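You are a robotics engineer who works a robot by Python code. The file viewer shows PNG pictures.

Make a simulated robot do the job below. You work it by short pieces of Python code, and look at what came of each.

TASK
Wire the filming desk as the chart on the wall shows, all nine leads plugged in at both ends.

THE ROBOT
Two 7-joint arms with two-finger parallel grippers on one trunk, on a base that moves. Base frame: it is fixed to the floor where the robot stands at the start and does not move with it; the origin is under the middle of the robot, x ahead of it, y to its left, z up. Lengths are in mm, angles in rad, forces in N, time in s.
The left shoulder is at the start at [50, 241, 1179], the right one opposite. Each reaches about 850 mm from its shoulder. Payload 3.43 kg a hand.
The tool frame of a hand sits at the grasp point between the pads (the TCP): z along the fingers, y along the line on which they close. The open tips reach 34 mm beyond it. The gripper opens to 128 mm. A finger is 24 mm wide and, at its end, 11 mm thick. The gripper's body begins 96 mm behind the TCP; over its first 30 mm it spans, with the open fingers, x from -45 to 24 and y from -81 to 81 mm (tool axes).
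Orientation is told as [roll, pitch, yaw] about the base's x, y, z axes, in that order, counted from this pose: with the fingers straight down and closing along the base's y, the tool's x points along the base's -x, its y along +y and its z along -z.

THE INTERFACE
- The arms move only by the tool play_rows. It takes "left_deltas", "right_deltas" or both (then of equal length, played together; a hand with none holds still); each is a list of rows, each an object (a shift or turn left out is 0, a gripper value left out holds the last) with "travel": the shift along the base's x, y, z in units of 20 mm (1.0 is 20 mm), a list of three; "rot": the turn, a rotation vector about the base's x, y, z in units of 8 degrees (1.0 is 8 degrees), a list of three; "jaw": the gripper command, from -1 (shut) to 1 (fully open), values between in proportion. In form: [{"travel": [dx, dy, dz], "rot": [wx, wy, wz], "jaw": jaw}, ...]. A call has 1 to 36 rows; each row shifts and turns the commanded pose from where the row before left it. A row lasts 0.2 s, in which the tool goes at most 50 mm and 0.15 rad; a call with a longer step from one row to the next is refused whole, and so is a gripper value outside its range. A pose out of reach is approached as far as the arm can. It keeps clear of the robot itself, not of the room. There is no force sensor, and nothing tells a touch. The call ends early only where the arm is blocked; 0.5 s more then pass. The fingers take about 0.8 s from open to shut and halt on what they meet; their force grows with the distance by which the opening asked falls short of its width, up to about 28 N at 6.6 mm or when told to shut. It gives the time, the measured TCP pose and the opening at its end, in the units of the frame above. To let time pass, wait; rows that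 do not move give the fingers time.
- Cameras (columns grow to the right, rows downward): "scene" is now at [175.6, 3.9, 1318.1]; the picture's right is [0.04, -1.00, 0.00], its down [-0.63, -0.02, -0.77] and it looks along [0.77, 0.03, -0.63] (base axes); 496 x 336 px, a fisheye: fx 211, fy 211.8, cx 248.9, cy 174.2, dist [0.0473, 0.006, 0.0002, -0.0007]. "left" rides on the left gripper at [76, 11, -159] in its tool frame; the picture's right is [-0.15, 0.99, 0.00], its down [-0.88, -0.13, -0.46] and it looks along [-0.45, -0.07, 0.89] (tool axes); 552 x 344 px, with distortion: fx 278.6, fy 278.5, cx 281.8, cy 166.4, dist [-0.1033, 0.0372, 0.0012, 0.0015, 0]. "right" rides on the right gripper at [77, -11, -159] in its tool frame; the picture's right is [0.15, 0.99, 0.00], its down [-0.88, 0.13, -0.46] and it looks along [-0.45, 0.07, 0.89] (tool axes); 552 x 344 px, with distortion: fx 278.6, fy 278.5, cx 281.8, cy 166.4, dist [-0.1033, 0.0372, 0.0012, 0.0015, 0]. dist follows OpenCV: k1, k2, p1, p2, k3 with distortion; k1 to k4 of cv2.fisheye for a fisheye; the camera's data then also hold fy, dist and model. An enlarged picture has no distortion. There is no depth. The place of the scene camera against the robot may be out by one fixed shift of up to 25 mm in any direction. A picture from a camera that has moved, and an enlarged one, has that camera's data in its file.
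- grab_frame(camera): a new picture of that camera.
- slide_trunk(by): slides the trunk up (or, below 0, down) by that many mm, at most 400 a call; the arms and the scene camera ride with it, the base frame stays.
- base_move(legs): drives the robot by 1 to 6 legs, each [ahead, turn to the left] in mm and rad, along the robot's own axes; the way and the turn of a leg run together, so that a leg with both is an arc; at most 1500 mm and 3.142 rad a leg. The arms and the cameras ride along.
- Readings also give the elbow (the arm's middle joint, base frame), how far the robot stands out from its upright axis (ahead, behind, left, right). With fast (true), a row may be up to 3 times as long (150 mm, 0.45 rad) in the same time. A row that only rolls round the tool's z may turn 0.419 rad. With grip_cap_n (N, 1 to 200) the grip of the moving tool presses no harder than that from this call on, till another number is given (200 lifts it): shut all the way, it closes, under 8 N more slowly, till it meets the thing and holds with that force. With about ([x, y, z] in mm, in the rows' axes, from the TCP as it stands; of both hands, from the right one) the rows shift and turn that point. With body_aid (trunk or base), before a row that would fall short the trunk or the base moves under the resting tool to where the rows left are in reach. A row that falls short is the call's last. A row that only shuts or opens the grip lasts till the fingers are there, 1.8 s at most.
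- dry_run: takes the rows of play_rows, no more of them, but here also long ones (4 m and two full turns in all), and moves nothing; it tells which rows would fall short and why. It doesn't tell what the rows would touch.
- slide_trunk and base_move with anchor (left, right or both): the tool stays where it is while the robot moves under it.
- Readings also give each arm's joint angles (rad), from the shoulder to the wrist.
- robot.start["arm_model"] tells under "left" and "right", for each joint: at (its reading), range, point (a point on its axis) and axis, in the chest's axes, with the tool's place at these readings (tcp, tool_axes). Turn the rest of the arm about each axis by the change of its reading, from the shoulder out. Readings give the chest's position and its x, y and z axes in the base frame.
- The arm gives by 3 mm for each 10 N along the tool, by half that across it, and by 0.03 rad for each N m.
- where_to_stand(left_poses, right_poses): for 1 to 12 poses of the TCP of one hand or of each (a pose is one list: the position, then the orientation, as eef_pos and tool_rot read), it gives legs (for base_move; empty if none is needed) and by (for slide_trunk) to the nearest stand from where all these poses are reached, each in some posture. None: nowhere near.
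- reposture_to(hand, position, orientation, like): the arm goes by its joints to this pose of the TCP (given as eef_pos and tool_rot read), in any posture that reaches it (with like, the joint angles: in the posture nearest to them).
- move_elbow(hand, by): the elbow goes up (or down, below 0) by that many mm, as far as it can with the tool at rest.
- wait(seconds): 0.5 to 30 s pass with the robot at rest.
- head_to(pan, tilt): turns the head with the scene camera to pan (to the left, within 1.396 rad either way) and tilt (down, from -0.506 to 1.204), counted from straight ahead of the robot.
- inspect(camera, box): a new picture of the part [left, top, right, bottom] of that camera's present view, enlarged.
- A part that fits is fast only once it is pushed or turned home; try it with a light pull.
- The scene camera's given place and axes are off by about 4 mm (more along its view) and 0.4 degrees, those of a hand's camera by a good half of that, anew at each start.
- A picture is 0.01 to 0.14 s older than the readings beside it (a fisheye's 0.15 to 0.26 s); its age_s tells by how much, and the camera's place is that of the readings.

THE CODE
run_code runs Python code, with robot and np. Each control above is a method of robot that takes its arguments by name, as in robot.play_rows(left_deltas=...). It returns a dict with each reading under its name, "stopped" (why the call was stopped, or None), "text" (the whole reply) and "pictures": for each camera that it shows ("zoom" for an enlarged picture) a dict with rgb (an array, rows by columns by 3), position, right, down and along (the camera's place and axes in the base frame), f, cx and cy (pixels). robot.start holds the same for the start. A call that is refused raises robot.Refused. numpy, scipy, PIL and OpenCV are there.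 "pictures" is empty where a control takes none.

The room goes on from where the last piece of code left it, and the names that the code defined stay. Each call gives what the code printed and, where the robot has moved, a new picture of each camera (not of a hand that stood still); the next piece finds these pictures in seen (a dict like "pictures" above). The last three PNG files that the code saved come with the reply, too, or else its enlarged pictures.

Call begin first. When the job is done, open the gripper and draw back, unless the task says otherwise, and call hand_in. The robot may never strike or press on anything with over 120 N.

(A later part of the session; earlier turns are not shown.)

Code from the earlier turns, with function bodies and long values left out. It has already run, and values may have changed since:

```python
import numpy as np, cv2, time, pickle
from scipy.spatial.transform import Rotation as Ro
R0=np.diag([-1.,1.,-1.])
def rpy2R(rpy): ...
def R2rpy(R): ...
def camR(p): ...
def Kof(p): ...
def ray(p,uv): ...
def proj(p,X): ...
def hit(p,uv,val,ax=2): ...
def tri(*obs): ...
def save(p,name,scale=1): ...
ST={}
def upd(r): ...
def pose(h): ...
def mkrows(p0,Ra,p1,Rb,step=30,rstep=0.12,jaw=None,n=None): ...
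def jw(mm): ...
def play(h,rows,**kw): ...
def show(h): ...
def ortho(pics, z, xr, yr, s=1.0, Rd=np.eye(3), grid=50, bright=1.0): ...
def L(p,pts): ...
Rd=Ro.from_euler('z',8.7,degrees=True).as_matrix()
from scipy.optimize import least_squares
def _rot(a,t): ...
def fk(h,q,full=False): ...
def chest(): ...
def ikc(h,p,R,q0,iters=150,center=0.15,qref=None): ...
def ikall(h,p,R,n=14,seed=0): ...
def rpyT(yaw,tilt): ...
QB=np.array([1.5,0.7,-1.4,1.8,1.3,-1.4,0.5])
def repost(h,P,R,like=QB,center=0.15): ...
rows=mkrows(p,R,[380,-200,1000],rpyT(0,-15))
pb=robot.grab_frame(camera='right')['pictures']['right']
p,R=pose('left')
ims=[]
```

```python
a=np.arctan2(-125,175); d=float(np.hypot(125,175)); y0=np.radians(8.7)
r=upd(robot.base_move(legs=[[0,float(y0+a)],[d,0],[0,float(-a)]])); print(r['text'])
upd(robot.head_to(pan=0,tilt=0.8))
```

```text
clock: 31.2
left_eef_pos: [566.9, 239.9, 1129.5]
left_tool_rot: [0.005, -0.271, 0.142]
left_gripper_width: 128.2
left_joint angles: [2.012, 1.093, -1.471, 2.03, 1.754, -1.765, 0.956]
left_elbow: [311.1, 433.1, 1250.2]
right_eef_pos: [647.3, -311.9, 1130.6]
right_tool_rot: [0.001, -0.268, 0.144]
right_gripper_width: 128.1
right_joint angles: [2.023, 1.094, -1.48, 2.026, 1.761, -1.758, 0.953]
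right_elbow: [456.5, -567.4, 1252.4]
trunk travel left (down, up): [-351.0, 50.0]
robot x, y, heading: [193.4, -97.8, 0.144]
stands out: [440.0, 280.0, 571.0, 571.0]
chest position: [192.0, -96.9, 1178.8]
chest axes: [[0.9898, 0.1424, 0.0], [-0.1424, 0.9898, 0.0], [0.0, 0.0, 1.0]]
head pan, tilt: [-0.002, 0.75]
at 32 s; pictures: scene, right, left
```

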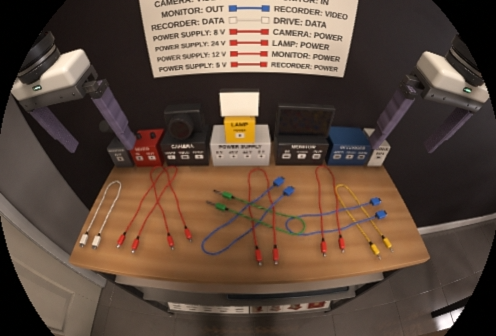

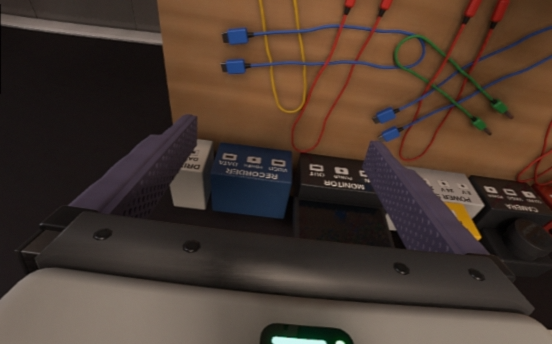

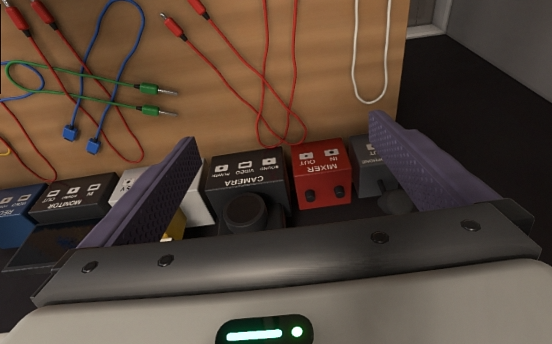

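```python
lib5=r'''
WR=Ro.from_euler('z',8.7,degrees=True).as_matrix(); WO=np.array([192.,-97.,0])
def toW(p): return WR.T@(np.array(p,float)-WO)
def toB(p): return WR@np.array(p,float)+WO
def pose(h): return toW(ST[h+'_eef_pos']), WR.T@rpy2R(ST[h+'_tool_rot'])
def chest(): return toW(ST['chest position']), WR.T@np.array(ST['chest axes'],float).T
def wpic(p,cam):
    q=dict(p); q['position']=toW(p['position'])
    M=WR.T@camR(p); u,_,vt=np.linalg.svd(M); M=u@vt
    q['right'],q['down'],q['along']=M.T; q['cam']=cam
    if cam!='scene': q['tool']=pose(cam)
    return q
def grab(cam): return wpic(robot.grab_frame(camera=cam)['pictures'][cam],cam)
def zoom(cam,box):
    return wpic(robot.inspect(camera=cam,box=[int(round(b)) for b in box])['pictures']['zoom'],cam)
def mkrows(p0,Ra,p1,Rb,step=30,rstep=0.12,jaw=None,n=None,w=None):
    d=WR@(np.array(p1,float)-p0)
    if w is None: w=Ro.from_matrix(Rb@Ra.T).as_rotvec()
    w=WR@w
    if n is None: n=max(1,int(np.ceil(max(np.linalg.norm(d)/step,np.linalg.norm(w)/rstep))))
    rows=[]
    for i in range(n):
        r={'travel':list(map(float,d/n/20)),'rot':list(map(float,w/n/np.radians(8)))}
        if jaw is not None: r['jaw']=float(jaw)
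        rows.append(r)
    return rows
def ypr(R):
    a=Ro.from_matrix(R@R0.T).as_euler('xyz',degrees=True); return np.array([a[2],-a[1],a[0]])
def show(h):
    p,R=pose(h); print(h,p,'yaw,tilt,roll',ypr(R),'w',ST[h+'_gripper_width'],'q',np.array(ST[h+'_joint angles']),'el',toW(ST[h+'_elbow']).round())
def repost(h,P,R,like=None,center=0.15):
    if like is None: like=QB
    c,Rc=chest(); q,e,m=ikc(h,Rc.T@(np.array(P,float)-c),Rc.T@R,like,center=center)
    print('ik',q,round(e,2),round(m,2))
    r=upd(robot.reposture_to(hand=h,position=list(map(float,toB(P))),orientation=list(map(float,R2rpy(WR@R))),like=list(map(float,q))))
    if r['stopped']: print('STOPPED',r['stopped'])
    show(h); return r
def front(pics,x,yr,zr,s=3,bright=1.0,grid=0):
    # rectified view on the plane x=const: up=+z, left=+y
    M=np.array([[0,0,1.],[0,1,0],[1,0,0]])
    return ortho(pics,x,zr,yr,s,Rd=M,grid=grid,bright=bright)
'''
open('lib5.py','w').write(lib5); exec(lib5)
upd(robot.wait(seconds=0.5))
show('left');show('right'); print(chest())
def survey():
    return [zoom('scene',b) for b in ([65,130,205,270],[180,135,320,275],[295,135,435,275])]
Z=survey()
save(ortho(Z,872,(260,680),(-480,480),1.5),'o.png')
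F=[zoom('scene',b) for b in ([100,85,215,200],[190,75,305,190],[280,85,395,200])]
save(front(F,632,(-480,480),(860,1130),1.5,grid=50),'f.png')
```

```text
left [ 421.46  276.43 1129.5 ] yaw,tilt,roll [-0.56 15.53  0.29] w 128.2 q [ 2.01  1.09 -1.47  2.03  1.75 -1.76  0.96] el [ 198.  506. 1250.]
right [ 417.56 -281.3  1130.7 ] yaw,tilt,roll [-0.45 15.36  0.06] w 128.1 q [ 2.02  1.1  -1.48  2.03  1.76 -1.76  0.95] el [ 190. -505. 1252.]
(array([   0.02,    0.1 , 1178.8 ]), array([[ 1.  ,  0.01,  0.  ],
       [-0.01,  1.  ,  0.  ],
       [ 0.  ,  0.  ,  1.  ]]))
at 33 s; pictures: scene, o.png, f.png
```

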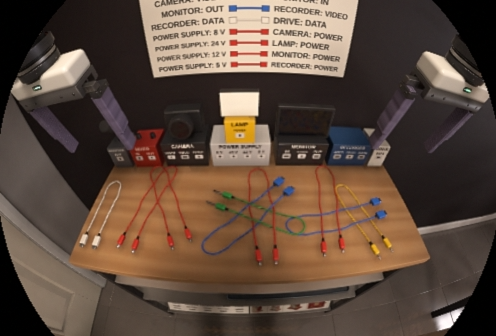

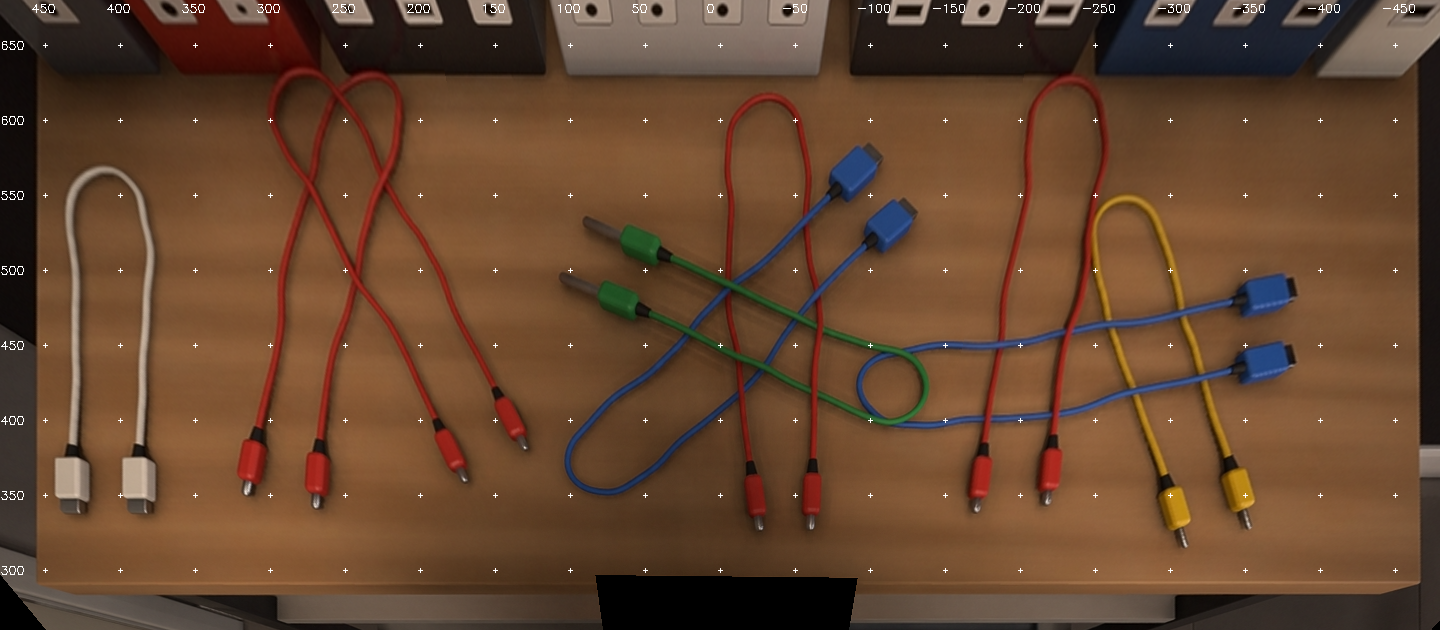

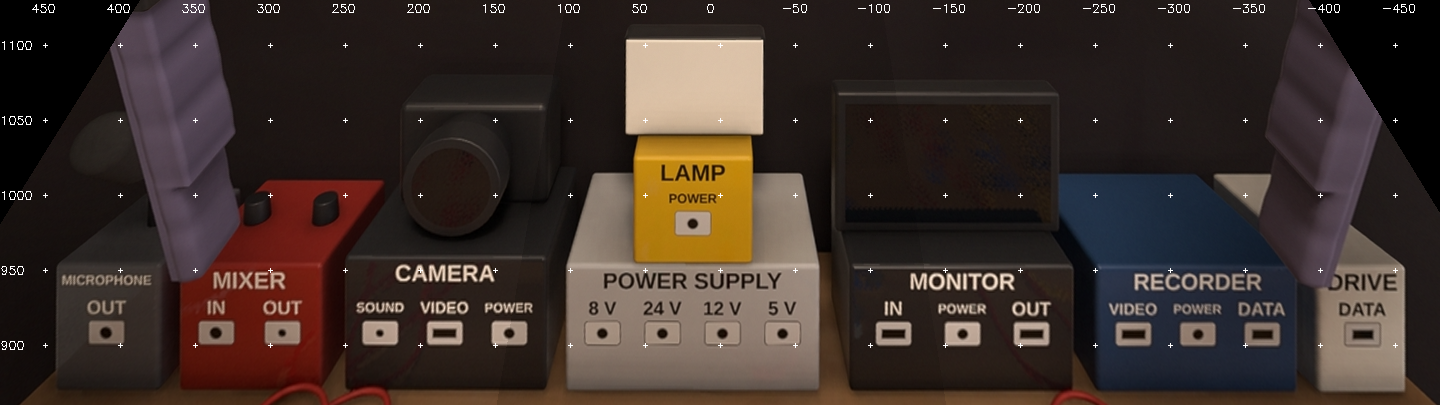

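```python
lib6=r'''
CMD={}
def sync(h): CMD[h]=pose(h)
def resid(h):
    p,R=pose(h); return np.r_[p-CMD[h][0],np.degrees(Ro.from_matrix(R@CMD[h][1].T).as_rotvec())]
def go(h,P=None,R=None,step=30,rstep=0.12,jaw=None,check=True,quiet=False,**kw):
    p0,Ra=CMD[h]; P=p0 if P is None else np.array(P,float); R=Ra if R is None else R
    rows=mkrows(p0,Ra,P,R,step,rstep,jaw)
    if check:
        t=robot.dry_run(**{h+'_deltas':rows[:36]})['text']
        if 'every row is in reach' not in t: raise RuntimeError(t)
    r=play(h,rows,**kw); CMD[h]=(P.copy(),R.copy())
    e=resid(h)
    if r['stopped'] or np.abs(e[:3]).max()>5: print('!!',r['text'][:600])
    if not quiet: print(h,'cmd',P,ypr(R),'res',e,'w',ST[h+'_gripper_width'],'q',np.array(ST[h+'_joint angles']))
    return r
def zat(cam,X,half=46,ref=None):
    p=grab(cam) if ref is None else ref
    u=proj(p,X); H,W=p['rgb'].shape[:2]
    u=np.clip(u,[half,half],[W-half,H-half])
    return zoom(cam,[u[0]-half,u[1]-half,u[0]+half,u[1]+half])
def up(p): return np.ascontiguousarray((p['rgb'] if isinstance(p,dict) else p)[::-1,::-1])
'''
open('lib6.py','w').write(lib6); exec(lib6)
sync('left');sync('right')
go('left',[480,150,1020],rpyT(0,40))
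go('left',[560,20,940],rpyT(0,40))
g=grab('left'); z=zoom('left',[230,115,340,225]); print(z['rgb'].shape,z['f'],z['cx'],z['cy'])
save(up(g),'a.png',2); save(up(z),'b.png',1.5)
z2=zoom('left',[255,140,315,200]); print(z2['rgb'].shape,z2['f'],z2['cx'],z2['cy']); save(up(z2),'c.png',1.5)
```

```text
left cmd [ 480.  150. 1020.] [ 0. 40.  0.] res [ 0.97 -0.33  1.4   0.22 -0.11 -0.15] w 128.2 q [ 1.75  0.79 -1.67  2.28  0.98 -1.47  1.54]
left cmd [560.  20. 940.] [ 0. 40.  0.] res [-1.4  -0.37  0.9   0.13  0.18 -0.22] w 128.2 q [ 1.58  0.29 -1.75  1.75  0.84 -1.36  1.6 ]
(347, 552, 3) 870.3 266.0 161.8
(347, 552, 3) 1604.6 257.5 152.3
at 36 s; pictures: scene, left, a.png, b.png, c.png
```

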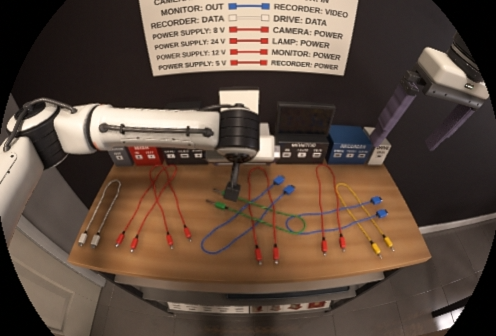

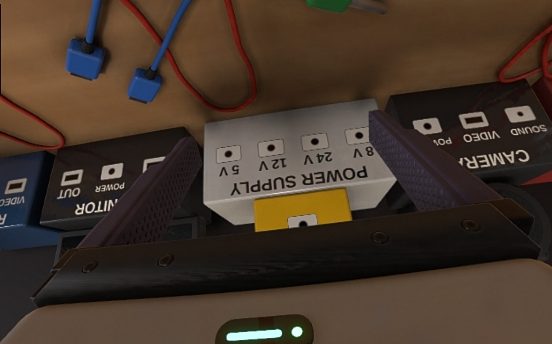

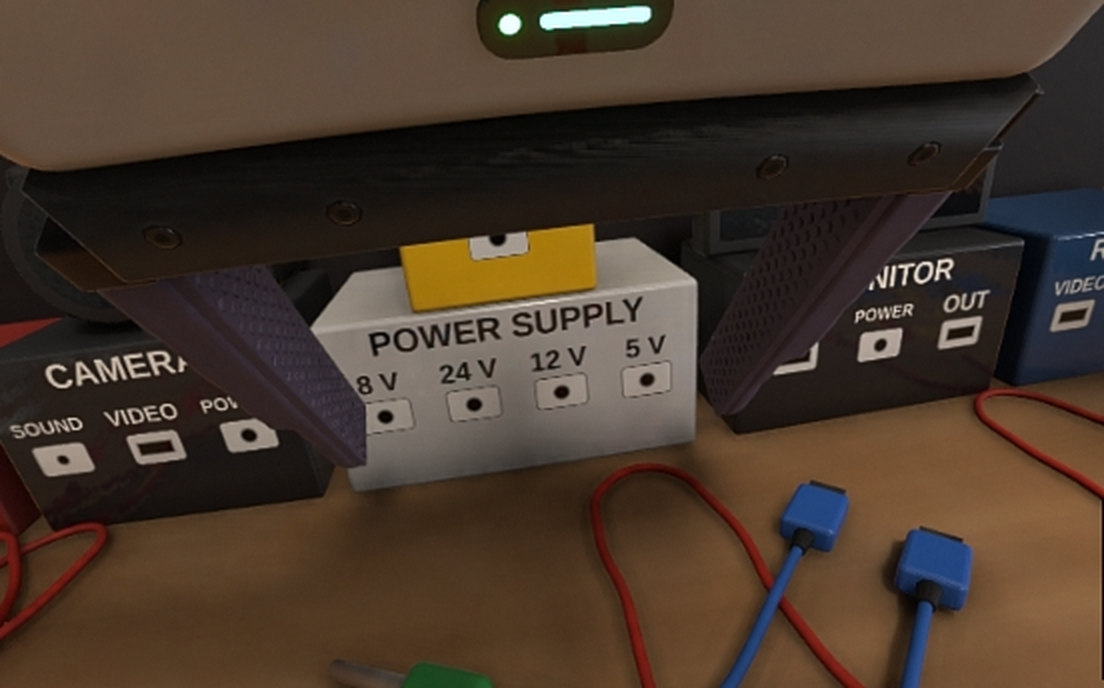

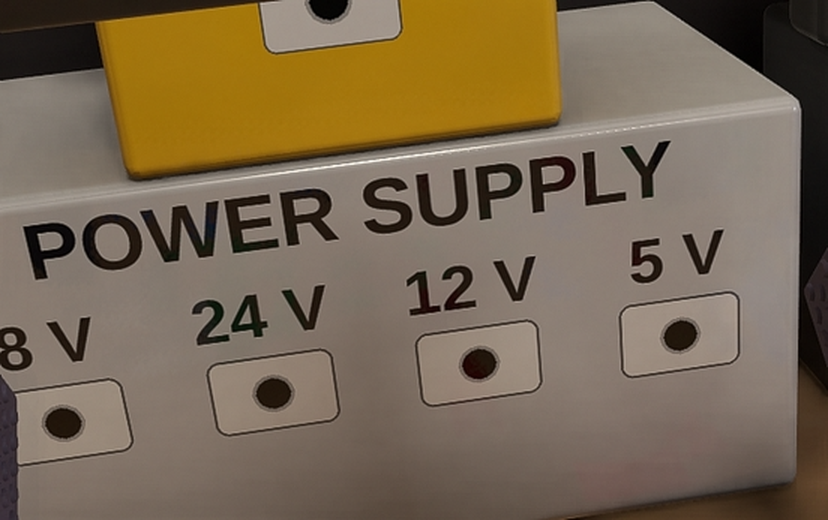

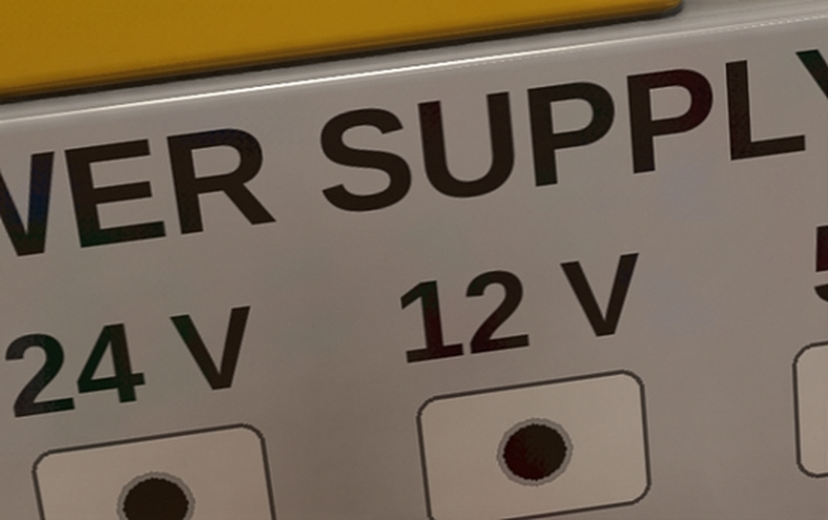

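```python
def view(cam,boxes=None):
    if boxes is None: boxes=[[x,y,x+184,y+115] for y in(40,135) for x in(20,190,360)]
    return [zoom(cam,b) for b in boxes]
VS=[]
t=time.time()
VS.append(view('left'))
for P,yw,tl in (([560,20,1000],0,40),([550,-110,950],-15,40),([560,100,950],15,25),([560,190,940],0,45),([550,310,945],0,40),([540,400,945],0,45),([540,360,960],20,30),([540,250,960],-20,30)):
    go('left',P,rpyT(yw,tl)); VS.append(view('left'))
print(time.time()-t)
save(np.vstack([front(v,632,(-480,480),(865,1010),1.2) for v in VS[::2]]),'a.png')
```

```text
left cmd [ 560.   20. 1000.] [ 0. 40.  0.] res [ 0.76 -1.41  1.1   0.04  0.18 -0.3 ] w 128.2 q [ 1.67  0.31 -1.66  1.76  0.95 -1.44  1.52]
left cmd [ 550. -110.  950.] [-15.  40.   0.] res [0.49 1.28 1.4  0.06 0.23 0.11] w 128.2 q [ 1.57  0.02 -1.71  1.5   0.89 -1.25  1.4 ]
left cmd [560. 100. 950.] [15. 25. -0.] res [ 1.06  0.49 -0.8  -0.4   0.09  0.08] w 128.2 q [ 1.58  0.43 -1.63  1.64  1.15 -1.47  1.52]
left cmd [560. 190. 940.] [ 0. 45.  0.] res [ 0.64  0.99  1.7  -0.24 -0.04  0.17] w 128.2 q [ 1.54  0.85 -1.77  2.05  0.65 -1.19  1.46]
left cmd [550. 310. 945.] [ 0. 40.  0.] res [ 0.9   1.15  0.   -0.26 -0.16 -0.16] w 128.2 q [ 1.57  1.19 -1.76  2.02  0.87 -0.98  1.09]
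left cmd [540. 400. 945.] [ 0. 45.  0.] res [ 1.65  0.07  1.   -0.28  0.14  0.13] w 128.2 q [ 1.52  1.43 -1.75  1.99  0.88 -0.76  0.9 ]
left cmd [540. 360. 960.] [20. 30.  0.] res [ 0.84 -0.88  1.   -0.03  0.09 -0.11] w 128.2 q [ 1.65  1.14 -1.73  1.91  1.08 -1.27  1.22]
left cmd [540. 250. 960.] [-20.  30.  -0.] res [ 0.65 -1.22  2.    0.26  0.13 -0.1 ] w 128.2 q [ 1.62  1.07 -1.7   1.93  1.27 -1.04  0.6 ]
38.27318477630615
at 47 s; pictures: scene, left, a.png
```

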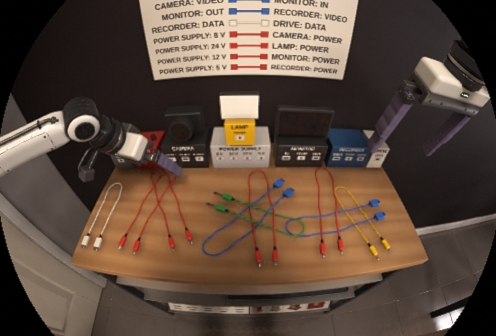

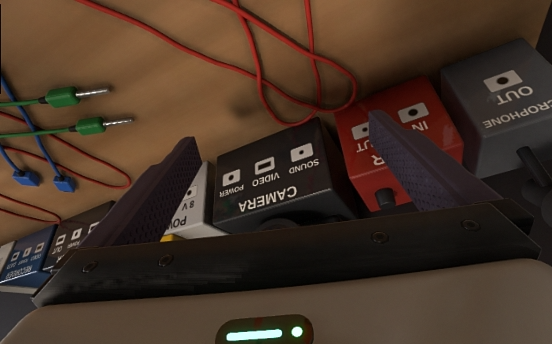

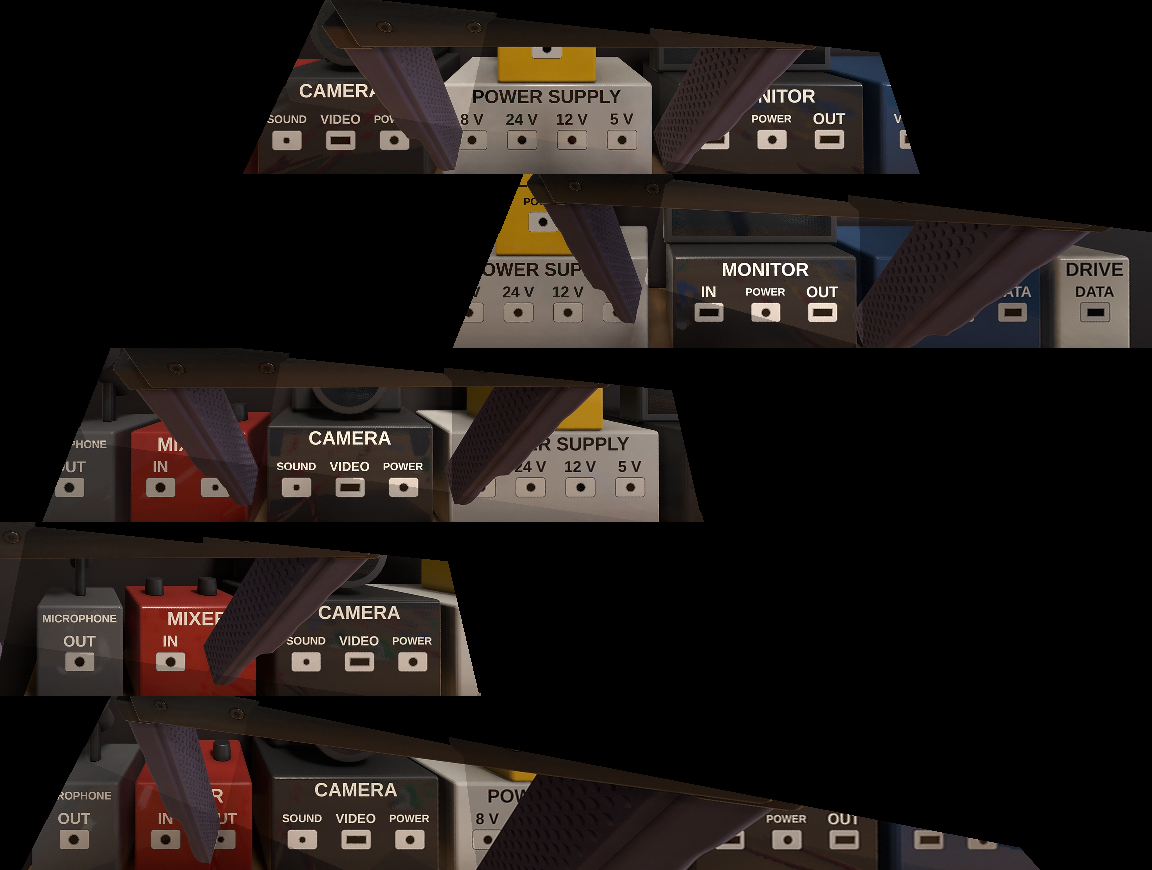

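```python
PARK={'left':([400,400,1080],rpyT(0,25)),'right':([400,-400,1080],rpyT(0,25))}
go('left',*PARK['left'])
go('right',[480,-300,1020],rpyT(0,40))
for P,yw,tl in (([540,-420,945],0,45),([540,-380,960],-20,30),([550,-320,945],0,40),([540,-260,960],20,30),([555,-160,940],0,45),([550,-80,950],-15,25),([550,20,940],0,40),([550,20,1000],0,40),([540,120,950],15,40)):
    go('right',P,rpyT(yw,tl)); VS.append(view('right'))
go('right',[480,-100,1020],rpyT(0,40)); go('right',*PARK['right'])
save(np.vstack([front(v,618,(-480,480),(875,1010),1.2,grid=50) for v in VS[::3]]),'a.png')
pickle.dump(VS,open('VS.pkl','wb'))
```

```text
left cmd [ 400.  400. 1080.] [ 0. 25.  0.] res [ 1.98 -1.62  0.7   0.    0.13 -0.05] w 128.2 q [ 1.88  1.58 -1.44  2.18  1.57 -1.58  0.6 ]
right cmd [ 480. -300. 1020.] [ 0. 40.  0.] res [ 0.64 -2.08  0.1  -0.04  0.01 -0.2 ] w 128.1 q [ 1.71  1.32 -1.63  2.29  1.04 -1.22  1.07]
right cmd [ 540. -420.  945.] [ 0. 45.  0.] res [-0.05 -0.21  0.4   0.2   0.14  0.44] w 128.1 q [ 1.51  1.44 -1.73  1.94  0.96 -0.72  0.78]
right cmd [ 540. -380.  960.] [-20.  30.  -0.] res [-2.36  0.21 -0.1  -0.   -0.15  0.16] w 128.1 q [ 1.62  1.16 -1.68  1.88  1.1  -1.26  1.14]
right cmd [ 550. -320.  945.] [ 0. 40.  0.] res [ 0.53  0.65  0.1  -0.22  0.18 -0.17] w 128.1 q [ 1.54  1.18 -1.72  2.    0.89 -0.99  1.04]
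right cmd [ 540. -260.  960.] [20. 30.  0.] res [-0.31 -1.95  0.4   0.07 -0.06 -0.08] w 128.1 q [ 1.65  1.08 -1.72  1.91  1.31 -1.02  0.55]
right cmd [ 555. -160.  940.] [ 0. 45.  0.] res [ 0.46 -2.19 -0.6   0.12 -0.03 -0.04] w 128.1 q [ 1.53  0.75 -1.75  2.04  0.65 -1.24  1.5 ]
right cmd [550. -80. 950.] [-15.  25.   0.] res [-0.87 -1.9  -0.9   0.03  0.13  0.28] w 128.1 q [ 1.56  0.37 -1.59  1.65  1.13 -1.53  1.54]
right cmd [550.  20. 940.] [ 0. 40.  0.] res [-1.89 -2.81 -0.4   0.17 -0.22 -0.13] w 128.1 q [ 1.56  0.17 -1.73  1.68  0.83 -1.41  1.63]
right cmd [ 550.   20. 1000.] [ 0. 40.  0.] res [-0.12 -1.16 -0.4   0.17 -0.22 -0.24] w 128.1 q [ 1.64  0.18 -1.63  1.69  0.93 -1.48  1.55]
right cmd [540. 120. 950.] [15. 40.  0.] res [-0.88  0.44 -0.2   0.2   0.12  0.03] w 128.1 q [ 1.54 -0.03 -1.68  1.5   0.86 -1.29  1.4 ]
right cmd [ 480. -100. 1020.] [ 0. 40.  0.] res [-1.43 -0.04 -0.4   0.31 -0.16  0.32] w 128.1 q [ 1.72  0.6  -1.62  2.2   0.99 -1.54  1.61]
right cmd [ 400. -400. 1080.] [ 0. 25.  0.] res [-3.44  0.01  1.9   0.31 -0.27  0.04] w 128.1 q [ 1.84  1.58 -1.39  2.18  1.58 -1.57  0.59]
at 68 s; pictures: scene, right, left, a.png
```

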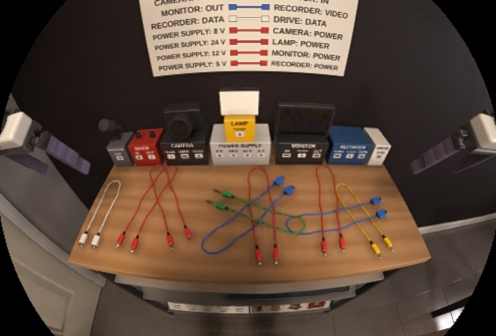

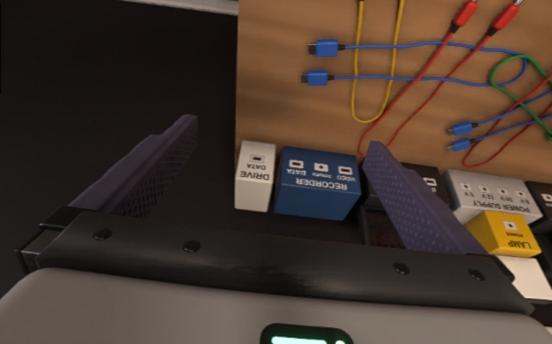

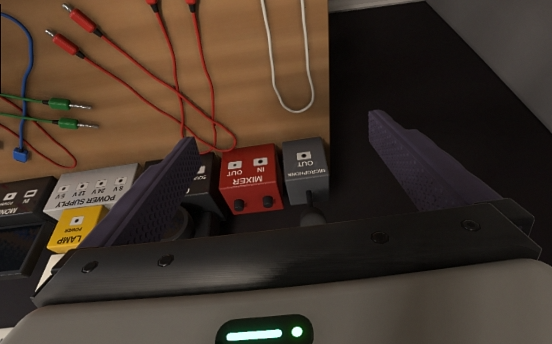

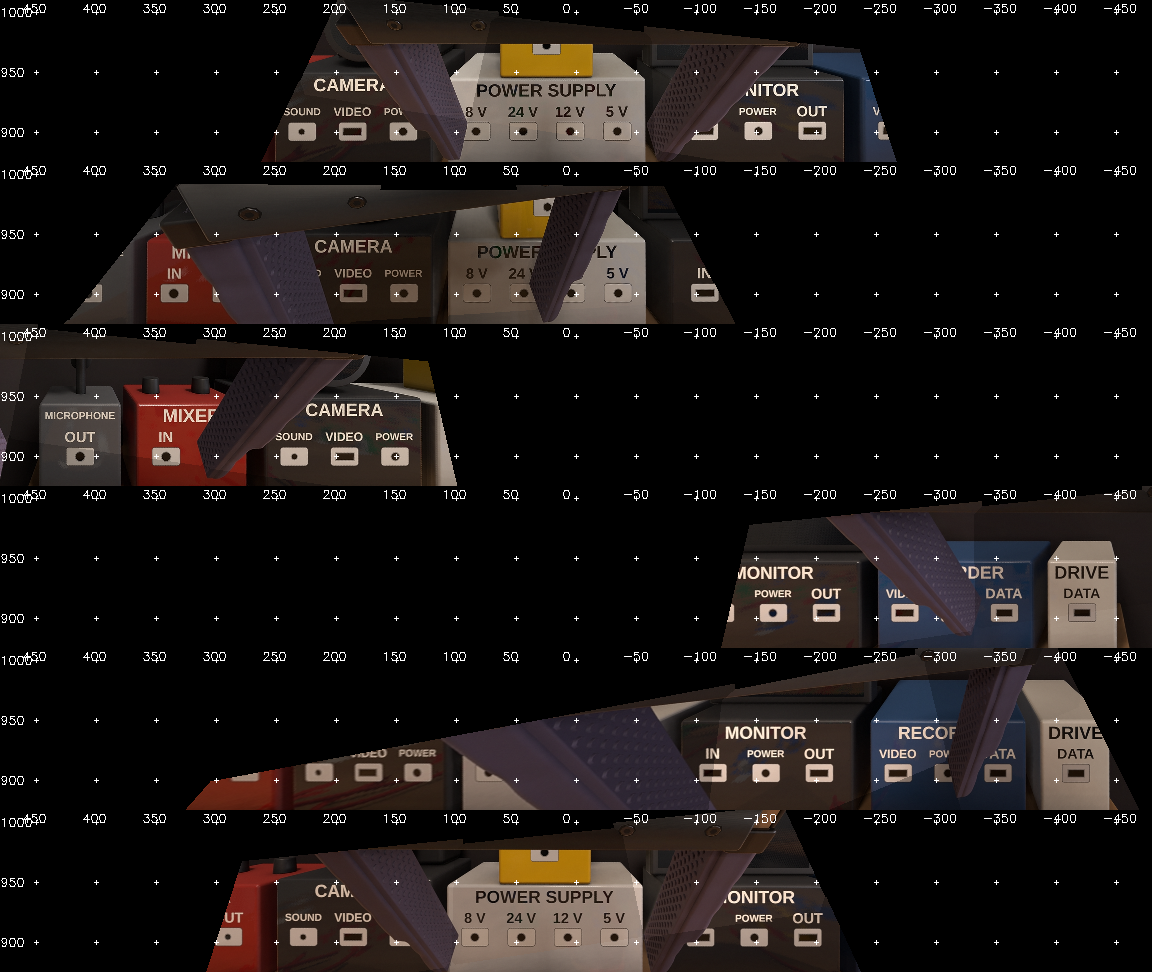

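```python
lib7=r'''
SOCK={'mic':[409,'j6'],'mix_in':[337,'j6'],'mix_out':[293,'j3'],'cam_snd':[230,'j3'],'cam_vid':[188,'hd'],'cam_pow':[145,'dc'],
'p8':[84,'dc'],'p24':[44,'dc'],'p12':[4,'dc'],'p5':[-36,'dc'],'mon_in':[-110,'hd'],'mon_pow':[-156,'dc'],'mon_out':[-202,'hd'],
'rec_vid':[-269,'hd'],'rec_pow':[-312,'dc'],'rec_dat':[-354,'us'],'drv':[-420,'us'],'lamp':[24,'dc']}
SX={k:np.array([625,v[0],971 if k=='lamp' else 898.]) for k,v in SOCK.items()}
HS={'j6':(7.4,7.4),'j3':(4.6,4.6),'dc':(6.5,6.5),'hd':(15,5.6),'us':(13,5.6)}
def patch(p,C,hw,hh,s=5):
    ys=C[1]-np.arange(-hw*s,hw*s+1)/s; zs=C[2]-np.arange(-hh*s,hh*s+1)/s
    Zz,Y=np.meshgrid(zs,ys,indexing='ij'); P=np.stack([np.full(Y.shape,C[0]),Y,Zz],-1)
    Xc=(P-p['position'])@camR(p); u=(Xc[...,0]/Xc[...,2]*p['f']+p['cx']).astype(np.float32); v=(Xc[...,1]/Xc[...,2]*p['f']+p['cy']).astype(np.float32)
    H,W=p['rgb'].shape[:2]; ok=(u>=0)&(u<=W-1)&(v>=0)&(v<=H-1)&(Xc[...,2]>0)
    return cv2.remap(p['rgb'],u,v,cv2.INTER_LINEAR),ok
def tmpl(ty,s=5):
    w,h=HS[ty]; y,z=np.meshgrid(np.arange(-10*s,10*s+1)/s,np.arange(-6*s,6*s+1)/s)
    d=(np.hypot(y,z)-w/2) if ty in('j6','j3','dc') else np.maximum(abs(y)-w/2,abs(z)-h/2)
    return (0.1+0.6*np.clip(d*s+.5,0,1)+0.3*np.clip((d-0.8)*s+.5,0,1)).astype(np.float32)
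def findhole(p,k,srch=10,s=5,C=None,thr=0.88):
    C=SX[k] if C is None else C; ty=SOCK[k][1]
    if (C-p['position'])@p['along']<50: return None
    u=proj(p,C); H,W=p['rgb'].shape[:2]
    if not(0<u[0]<W and 0<u[1]<H): return None
    im,ok=patch(p,C,10+srch,6+srch,s); g=im.astype(np.float32).mean(2); T=tmpl(ty,s)
    m=cv2.matchTemplate(g,T,cv2.TM_CCOEFF_NORMED); j,i=np.unravel_index(np.nanargmax(m),m.shape)
    if m[j,i]<thr or not ok[j:j+T.shape[0],i:i+T.shape[1]].all(): return None
    sub=g[j:j+T.shape[0],i:i+T.shape[1]]; lo=np.median(sub[T<0.11]); hi=np.median(sub[T>0.99])
    near=cv2.dilate((T<0.5).astype(np.uint8),np.ones((5,5),np.uint8))>0
    w=np.clip((lo+0.5*(hi-lo)-sub)/(0.3*(hi-lo)),0,1)*near
    yy,xx=np.mgrid[:T.shape[0],:T.shape[1]]; ci=(w*xx).sum()/w.sum()+i; cj=(w*yy).sum()/w.sum()+j
    X=np.array([C[0],C[1]-(ci/s-10-srch),C[2]-(cj/s-6-srch)])
    return X,float(m[j,i]),w.sum()/s/s
'''
open('lib7.py','w').write(lib7); exec(lib7)
OB=[]
for vi,v in enumerate(VS):
    for k in SOCK:
        for p in v:
            f=findhole(p,k)
            if f:
                u=proj(p,f[0]); OB.append((vi,k,np.array([(u[0]-p['cx'])/p['f'],(u[1]-p['cy'])/p['f']]),f[1],f[2],f[0]))
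print(len(OB))
for k in SOCK:
    o=[x for x in OB if x[1]==k]; print(k,len(o),np.median([x[5] for x in o],axis=0),np.std([x[5] for x in o],axis=0),np.round(np.median([x[4] for x in o]),1),np.round(min(x[3] for x in o),2))
for v in (VS[0],VS[5],VS[12]):
    p=v[0]; tp,tR=p['tool']; print((p['position']-tp)@tR, (tR.T@camR(p)).round(4).tolist())
```

```text
136
mic 4 [625.   416.4  896.46] [0.   1.52 3.07] 44.4 0.99
mix_in 7 [625.   341.31 896.77] [0.   1.67 1.18] 44.0 0.99
mix_out 4 [625.   297.52 899.56] [0.   0.42 1.78] 15.1 0.98
cam_snd 11 [625.   232.88 896.92] [0.   1.77 2.89] 16.1 0.96
cam_vid 12 [625.   190.27 896.93] [0.   1.82 2.82] 87.6 0.98
cam_pow 11 [625.   146.41 897.24] [0.   1.84 2.4 ] 33.6 0.95
p8 8 [625.    85.4  901.11] [0.  1.5 3. ] 32.0 0.97
p24 9 [625.    45.06 898.83] [0.   1.36 2.51] 33.1 0.98
p12 8 [625.     5.46 899.86] [0.   1.54 2.45] 32.9 0.98
p5 9 [625.   -35.4  900.68] [0.   2.18 2.7 ] 32.3 0.98
mon_in 7 [ 625.   -107.82  901.07] [0.   1.37 2.46] 83.0 0.98
mon_pow 12 [ 625.   -154.24  900.88] [0.   2.47 2.44] 31.9 0.98
mon_out 11 [ 625.   -201.49  900.96] [0.   2.59 2.44] 83.0 0.98
rec_vid 5 [ 625.   -268.86  900.88] [0.   1.93 2.66] 82.2 0.99
rec_pow 3 [ 625.   -310.18  901.73] [0.   1.02 0.64] 31.8 0.99
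rec_dat 8 [ 625.   -353.69  901.05] [0.   1.12 0.88] 72.4 0.99
drv 5 [ 625.   -421.01  901.19] [0.   0.8  1.06] 72.7 0.99
lamp 2 [625.    26.09 971.01] [0.   1.23 2.83] 33.1 0.99
[  76.08    9.77 -159.76] [[-0.1465, -0.8798, -0.4521], [0.9892, -0.1304, -0.0668], [-0.0002, -0.457, 0.8895]]
[  73.85    9.2  -159.09] [[-0.1484, -0.8807, -0.4499], [0.9889, -0.1321, -0.0675], [-0.0, -0.4549, 0.8905]]
[  76.82  -10.91 -159.14] [[0.1474, -0.8794, -0.4528], [0.9891, 0.1304, 0.0687], [-0.0013, -0.458, 0.889]]
at 68 s; pictures: none, as the robot has not moved
```

```python
KS=list(SOCK); nV=len(VS)
def rv(w): return Ro.from_rotvec(w).as_matrix()
def unpack(x):
    fx,fa,z0,zl,xl=x[:5]; ys=x[5:23]; he={'left':x[23:29],'right':x[29:35]}; dv=x[35:].reshape(nV,6)
    X={k:np.array([fx+fa*ys[i]+(xl if k=='lamp' else 0),ys[i],zl if k=='lamp' else z0]) for i,k in enumerate(KS)}
    return X,he,dv
def res(x,sp=0.7,sr=0.002):
    X,he,dv=unpack(x); r=[]; C=[]
    for vi,v in enumerate(VS):
        p=v[0]; R=camR(p); h=he[p['cam']]
        C.append((p['position']+R@h[:3]+dv[vi,:3], rv(dv[vi,3:])@R@rv(h[3:])))
    for vi,k,n,*_ in OB:
        c=(X[k]-C[vi][0])@C[vi][1]; r+=list((c[:2]/c[2]-n)*870/0.3)
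    return np.r_[r,(dv[:,:3]/sp).ravel(),(dv[:,3:]/sr).ravel(),x[23:26]/2.5,x[26:29]/0.005,x[29:32]/2.5,x[32:35]/0.005]
x0=np.r_[625,0,898,971,0,[SX[k][1] for k in KS],np.zeros(12+6*nV)]
sol=least_squares(res,x0,x_scale='jac',loss='soft_l1',f_scale=2); X,he,dv=unpack(sol.x)
r=res(sol.x)[:2*len(OB)]*0.3; print('rms px',r.std(),np.abs(r).max()); print(sol.x[:5],np.degrees(sol.x[1]))
for k in KS: print(k,X[k])
for h in he: print(h,he[h][:3],np.degrees(he[h][3:]))
print(np.c_[dv[:,:3],np.degrees(dv[:,3:])])
```

```text
rms px 0.0828121164385231 0.29549478382718253
[622.02  -0.   901.39 974.33  -0.18] -0.09434575345863297
mic [621.34 413.06 901.39]
mix_in [621.46 340.17 901.39]
mix_out [621.54 296.24 901.39]
cam_snd [621.64 231.4  901.39]
cam_vid [621.71 188.53 901.39]
cam_pow [621.78 145.64 901.39]
p8 [621.89  83.79 901.39]
p24 [621.95  43.87 901.39]
p12 [622.02   3.95 901.39]
p5 [622.08 -35.98 901.39]
mon_in [ 622.2  -109.87  901.39]
mon_pow [ 622.28 -155.81  901.39]
mon_out [ 622.36 -201.74  901.39]
rec_vid [ 622.47 -269.68  901.39]
rec_pow [ 622.54 -312.63  901.39]
rec_dat [ 622.61 -355.62  901.39]
drv [ 622.72 -422.59  901.39]
lamp [621.81  23.99 974.33]
left [-0.72  2.25 -1.7 ] [-0.1   0.   -0.02]
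right [-2.92 -1.2  -2.94] [ 0.04  0.19 -0.06]
[[ 0.77 -0.22 -0.53  0.09  0.02  0.03]
 [-0.11  0.2   1.48 -0.04 -0.1  -0.04]
 [-1.38 -0.43 -0.37  0.02  0.11  0.01]
 [ 0.29  1.27 -0.12  0.01 -0.01  0.04]
 [ 0.12  0.   -0.03  0.03 -0.    0.05]
 [-1.11  0.15 -0.09 -0.04  0.06 -0.04]
 [ 0.17  0.24  0.11 -0.02 -0.02  0.01]
 [ 0.57 -1.1   0.18 -0.   -0.06 -0.08]
 [ 0.19  0.33 -0.18 -0.02  0.    0.01]
 [-0.19  0.33  0.07  0.11  0.    0.05]
 [ 0.39  0.47  0.02 -0.01 -0.03  0.04]
 [ 0.17 -0.62  0.61  0.08 -0.07 -0.07]
 [-0.22 -0.37 -0.21  0.01  0.04  0.03]
 [-0.23  0.58 -0.02 -0.03  0.01 -0.07]
 [ 0.17  0.83 -0.86 -0.03  0.06  0.04]
 [ 0.21 -0.82  0.14 -0.03 -0.03  0.01]
 [-0.57 -1.21  0.5   0.05 -0.02  0.04]
 [ 0.25  0.18 -0.33 -0.17  0.02 -0.02]]
at 68 s; pictures: none, as the robot has not moved
```

```python
SX={k:X[k].copy() for k in KS}
CM=[([560,20,940],0,40),([560,20,1000],0,40),([550,-110,950],-15,40),([560,100,950],15,25),([560,190,940],0,45),([550,310,945],0,40),([540,400,945],0,45),([540,360,960],20,30),([540,250,960],-20,30),
([540,-420,945],0,45),([540,-380,960],-20,30),([550,-320,945],0,40),([540,-260,960],20,30),([555,-160,940],0,45),([550,-80,950],-15,25),([550,20,940],0,40),([550,20,1000],0,40),([540,120,950],15,40)]
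for vi,v in enumerate(VS):
    p=v[0]; R=camR(p); h=he[p['cam']]; c=p['position']+R@h[:3]+dv[vi,:3]; Rc=rv(dv[vi,3:])@R@rv(h[3:])
    P,Rt=np.array(CM[vi][0]),rpyT(*CM[vi][1:]); tp,tR=p['tool']
    if vi in(0,9): ref=Rt.T@Rc
    print(p['cam'],'true-cmd',(c-P)@Rt,np.degrees(Ro.from_matrix(Rt.T@Rc@ref.T).as_rotvec()),' given-read',(p['position']-tp)@tR,' true-read',(c-tp)@tR)
```

```text
left true-cmd [  74.67    8.75 -163.21] [0. 0. 0.]  given-read [  76.08    9.77 -159.76]  true-read [  74.72    8.66 -161.4 ]
left true-cmd [  74.56   10.08 -162.61] [ 0.21 -0.06 -0.02]  given-read [  78.38   11.39 -158.3 ]  true-read [  76.41   10.7  -162.05]
left true-cmd [  72.41   10.1  -162.83] [-0.03  0.39 -0.36]  given-read [  74.01   10.7  -158.5 ]  true-read [  74.07    9.04 -161.54]
left true-cmd [  73.45   11.34 -161.31] [ 0.4   0.18 -0.49]  given-read [  76.27   10.33 -160.15]  true-read [  74.65   10.6  -162.32]
left true-cmd [  73.74   10.22 -162.06] [ 0.13 -0.27 -0.5 ]  given-read [  76.42   10.34 -158.94]  true-read [  75.25    9.45 -161.36]
left true-cmd [  73.43   10.39 -161.43] [ 0.4  -0.16 -0.22]  given-read [  73.85    9.2  -159.09]  true-read [  73.64    8.45 -162.27]
left true-cmd [  72.75    8.14 -161.71] [ 0.09 -0.07 -0.63]  given-read [  76.28    8.78 -159.5 ]  true-read [  74.97    8.13 -162.  ]
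left true-cmd [  73.48    7.25 -163.13] [ 0.13 -0.04 -0.13]  given-read [  76.02   10.2  -159.78]  true-read [  74.68    8.08 -162.4 ]
left true-cmd [  72.31    7.72 -162.15] [-0.07  0.17 -0.15]  given-read [  75.89    9.25 -158.3 ]  true-read [  74.81    8.74 -160.65]
right true-cmd [  76.66  -16.23 -162.85] [0. 0. 0.]  given-read [  75.3   -11.6  -160.21]  true-read [  77.34  -14.51 -162.47]
right true-cmd [  78.15  -15.83 -162.12] [ 0.28 -0.19 -0.03]  given-read [  73.99  -12.07 -159.29]  true-read [  75.76  -14.73 -161.28]
right true-cmd [  76.94  -14.14 -162.42] [0.59 0.11 0.12]  given-read [  76.49  -11.72 -159.94]  true-read [  77.92  -15.58 -162.36]
right true-cmd [  80.04  -16.03 -161.9 ] [ 0.29 -0.23  0.13]  given-read [  76.82  -10.91 -159.14]  true-read [  79.16  -14.43 -161.19]
right true-cmd [  78.69  -16.74 -161.91] [ 0.33 -0.21  0.2 ]  given-read [  76.34  -11.89 -160.52]  true-read [  78.47  -14.56 -162.72]
right true-cmd [  79.09  -16.76 -161.44] [ 0.39  0.09 -0.14]  given-read [  76.47  -11.62 -160.65]  true-read [  78.83  -14.01 -161.96]
right true-cmd [  79.37  -17.39 -162.35] [ 0.4  -0.28  0.3 ]  given-read [  75.28  -10.66 -159.71]  true-read [  76.98  -14.72 -161.75]
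right true-cmd [  78.21  -15.44 -161.87] [ 0.41 -0.14  0.32]  given-read [  75.11  -10.31 -159.57]  true-read [  77.16  -14.76 -162.39]
right true-cmd [  77.75  -14.12 -163.  ] [0.33 0.14 0.23]  given-read [  75.27  -11.26 -161.01]  true-read [  77.21  -14.39 -162.64]
at 68 s; pictures: none, as the robot has not moved
```

```python
HE={h:he[h].copy() for h in he}
def cal(p):
    if p['cam']=='scene' or p.get('cal'): return p
    q=dict(p); R=camR(p); h=HE[p['cam']]; q['position']=p['position']+R@h[:3]; q['right'],q['down'],q['along']=(R@rv(h[3:])).T; q['cal']=True; return q
go('left',[430,110,1000],rpyT(0,25),jaw=jw(14))
go('right',[420,-200,1040],rpyT(45,45)); go('right',[440,-30,985],rpyT(90,60))
gl=cal(grab('left')); gr=cal(grab('right'))
tp,tR=pose('left'); tip=tp+tR@[0,0,25]
zl=cal(zat('left',tip,36,gl)); zr=cal(zat('right',tip,50,gr))
save(up(zl),'a.png',1.8); save(up(zr),'b.png',1.8)
```

```text
left cmd [ 430.  110. 1000.] [ 0. 25.  0.] res [ 1.3  -0.68 -0.5  -0.    0.31  0.24] w 14.4 q [ 1.75  0.64 -1.63  2.2   1.28 -1.53  1.58]
right cmd [ 420. -200. 1040.] [45. 45.  0.] res [-0.32 -1.3   4.5   0.04  0.07  0.12] w 128.1 q [ 1.59  1.44 -1.49  2.37  1.53 -0.87  0.18]
right cmd [440. -30. 985.] [90. 60.  0.] res [-2.18 -2.5   1.5   0.16  0.2   0.31] w 128.1 q [ 1.26  0.88 -1.42  1.85  2.18 -0.77 -1.  ]
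at 75 s; pictures: scene, right, left, a.png, b.png
```

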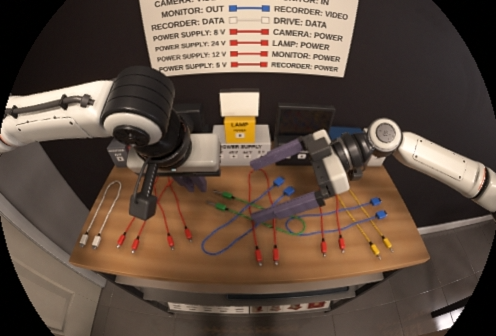

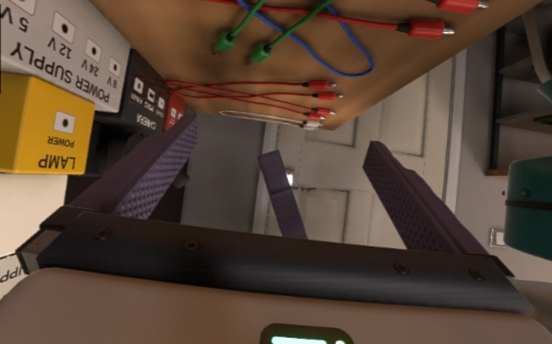

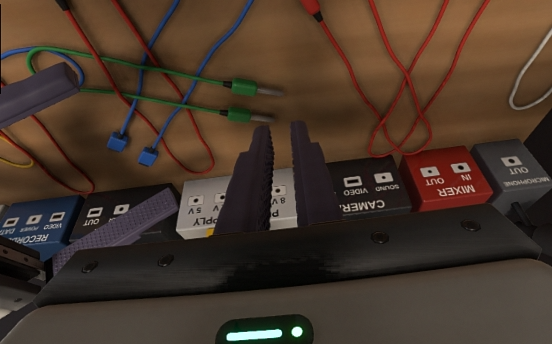

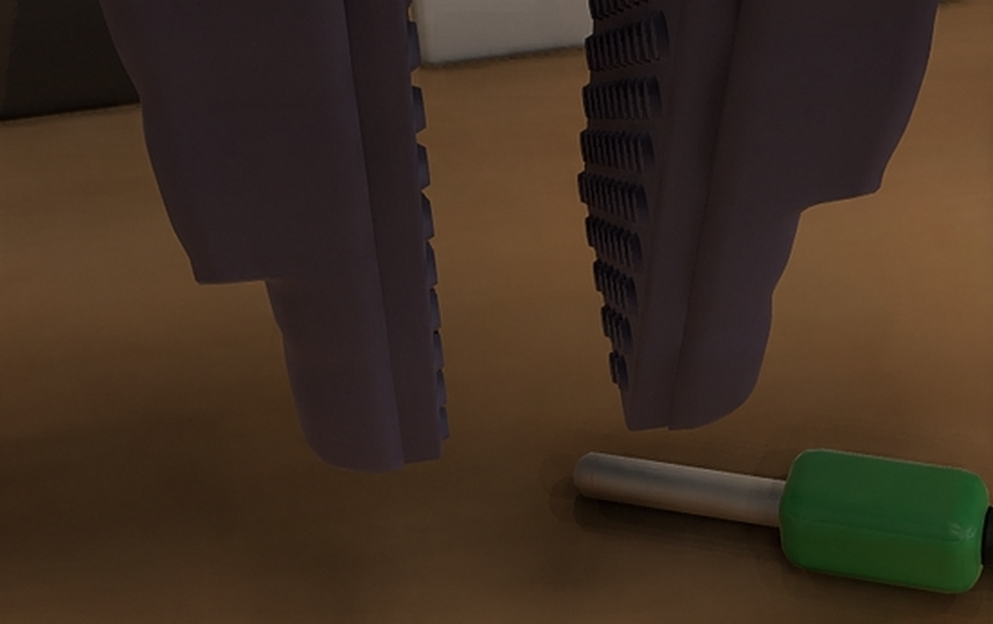

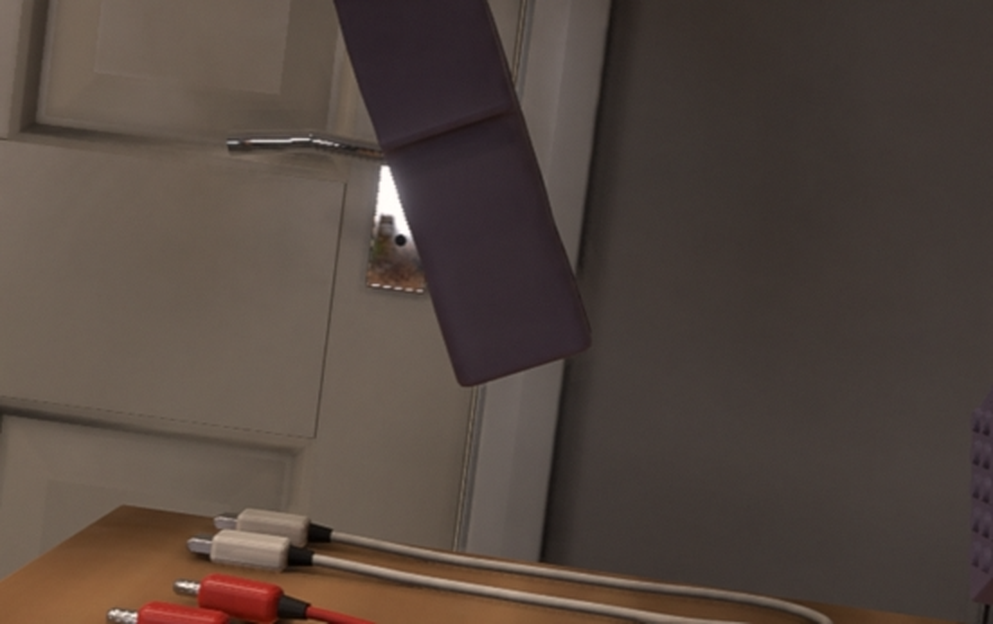

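```python
CT={}
for h in('left','right'):
    cs=[];Rs=[]
    for vi,v in enumerate(VS):
        p=v[0]
        if p['cam']!=h: continue
        R=camR(p); c=p['position']+R@HE[h][:3]+dv[vi,:3]; Rc=rv(dv[vi,3:])@R@rv(HE[h][3:]); tp,tR=p['tool']
        cs.append((c-tp)@tR); Rs.append(tR.T@Rc)
    CT[h]=(np.mean(cs,0),Ro.from_matrix(Rs).mean().as_matrix()); print(h,CT[h][0],CT[h][1].round(4).tolist())
def intool(p):
    q=dict(p); c,R=CT[p['cam']]; q['position']=c; q['right'],q['down'],q['along']=R.T; return q
def draw(p,polys,scale=2,col=(0,255,0),flip=True,img=None,gain=1.0):
    im=cv2.resize(np.clip(p['rgb']*float(gain),0,255).astype(np.uint8),None,fx=scale,fy=scale,interpolation=cv2.INTER_CUBIC) if img is None else img
    for P in polys:
        u=(np.atleast_2d(proj(p,P))+.5)*scale-.5
        if len(u)==1: cv2.drawMarker(im,tuple(int(round(a)) for a in u[0]),col,cv2.MARKER_CROSS,11,1)
        else: cv2.polylines(im,[(u*16).round().astype(np.int32)],False,col,1,cv2.LINE_AA,4)
    return up(im) if flip else im
def finger(w): return [np.array([[12,s*w/2,0],[12,s*w/2,34],[-12,s*w/2,34],[-12,s*w/2,0]]) for s in(1,-1)]+[np.array([[12,-w/2-8,34],[12,w/2+8,34]])]
save(draw(intool(zl),finger(14.2),gain=2),'a.png')
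tp,tR=pose('left'); save(draw(zr,[f@tR.T+tp for f in finger(14.2)],gain=2),'b.png')
```

```text
left [  74.8     9.09 -161.78] [[-0.1467, -0.8798, -0.4522], [0.9892, -0.1304, -0.0671], [0.0001, -0.4571, 0.8894]]
right [  77.65  -14.63 -162.08] [[0.1491, -0.8806, -0.4498], [0.9888, 0.1316, 0.0701], [-0.0026, -0.4552, 0.8904]]
at 75 s; pictures: a.png, b.png
```

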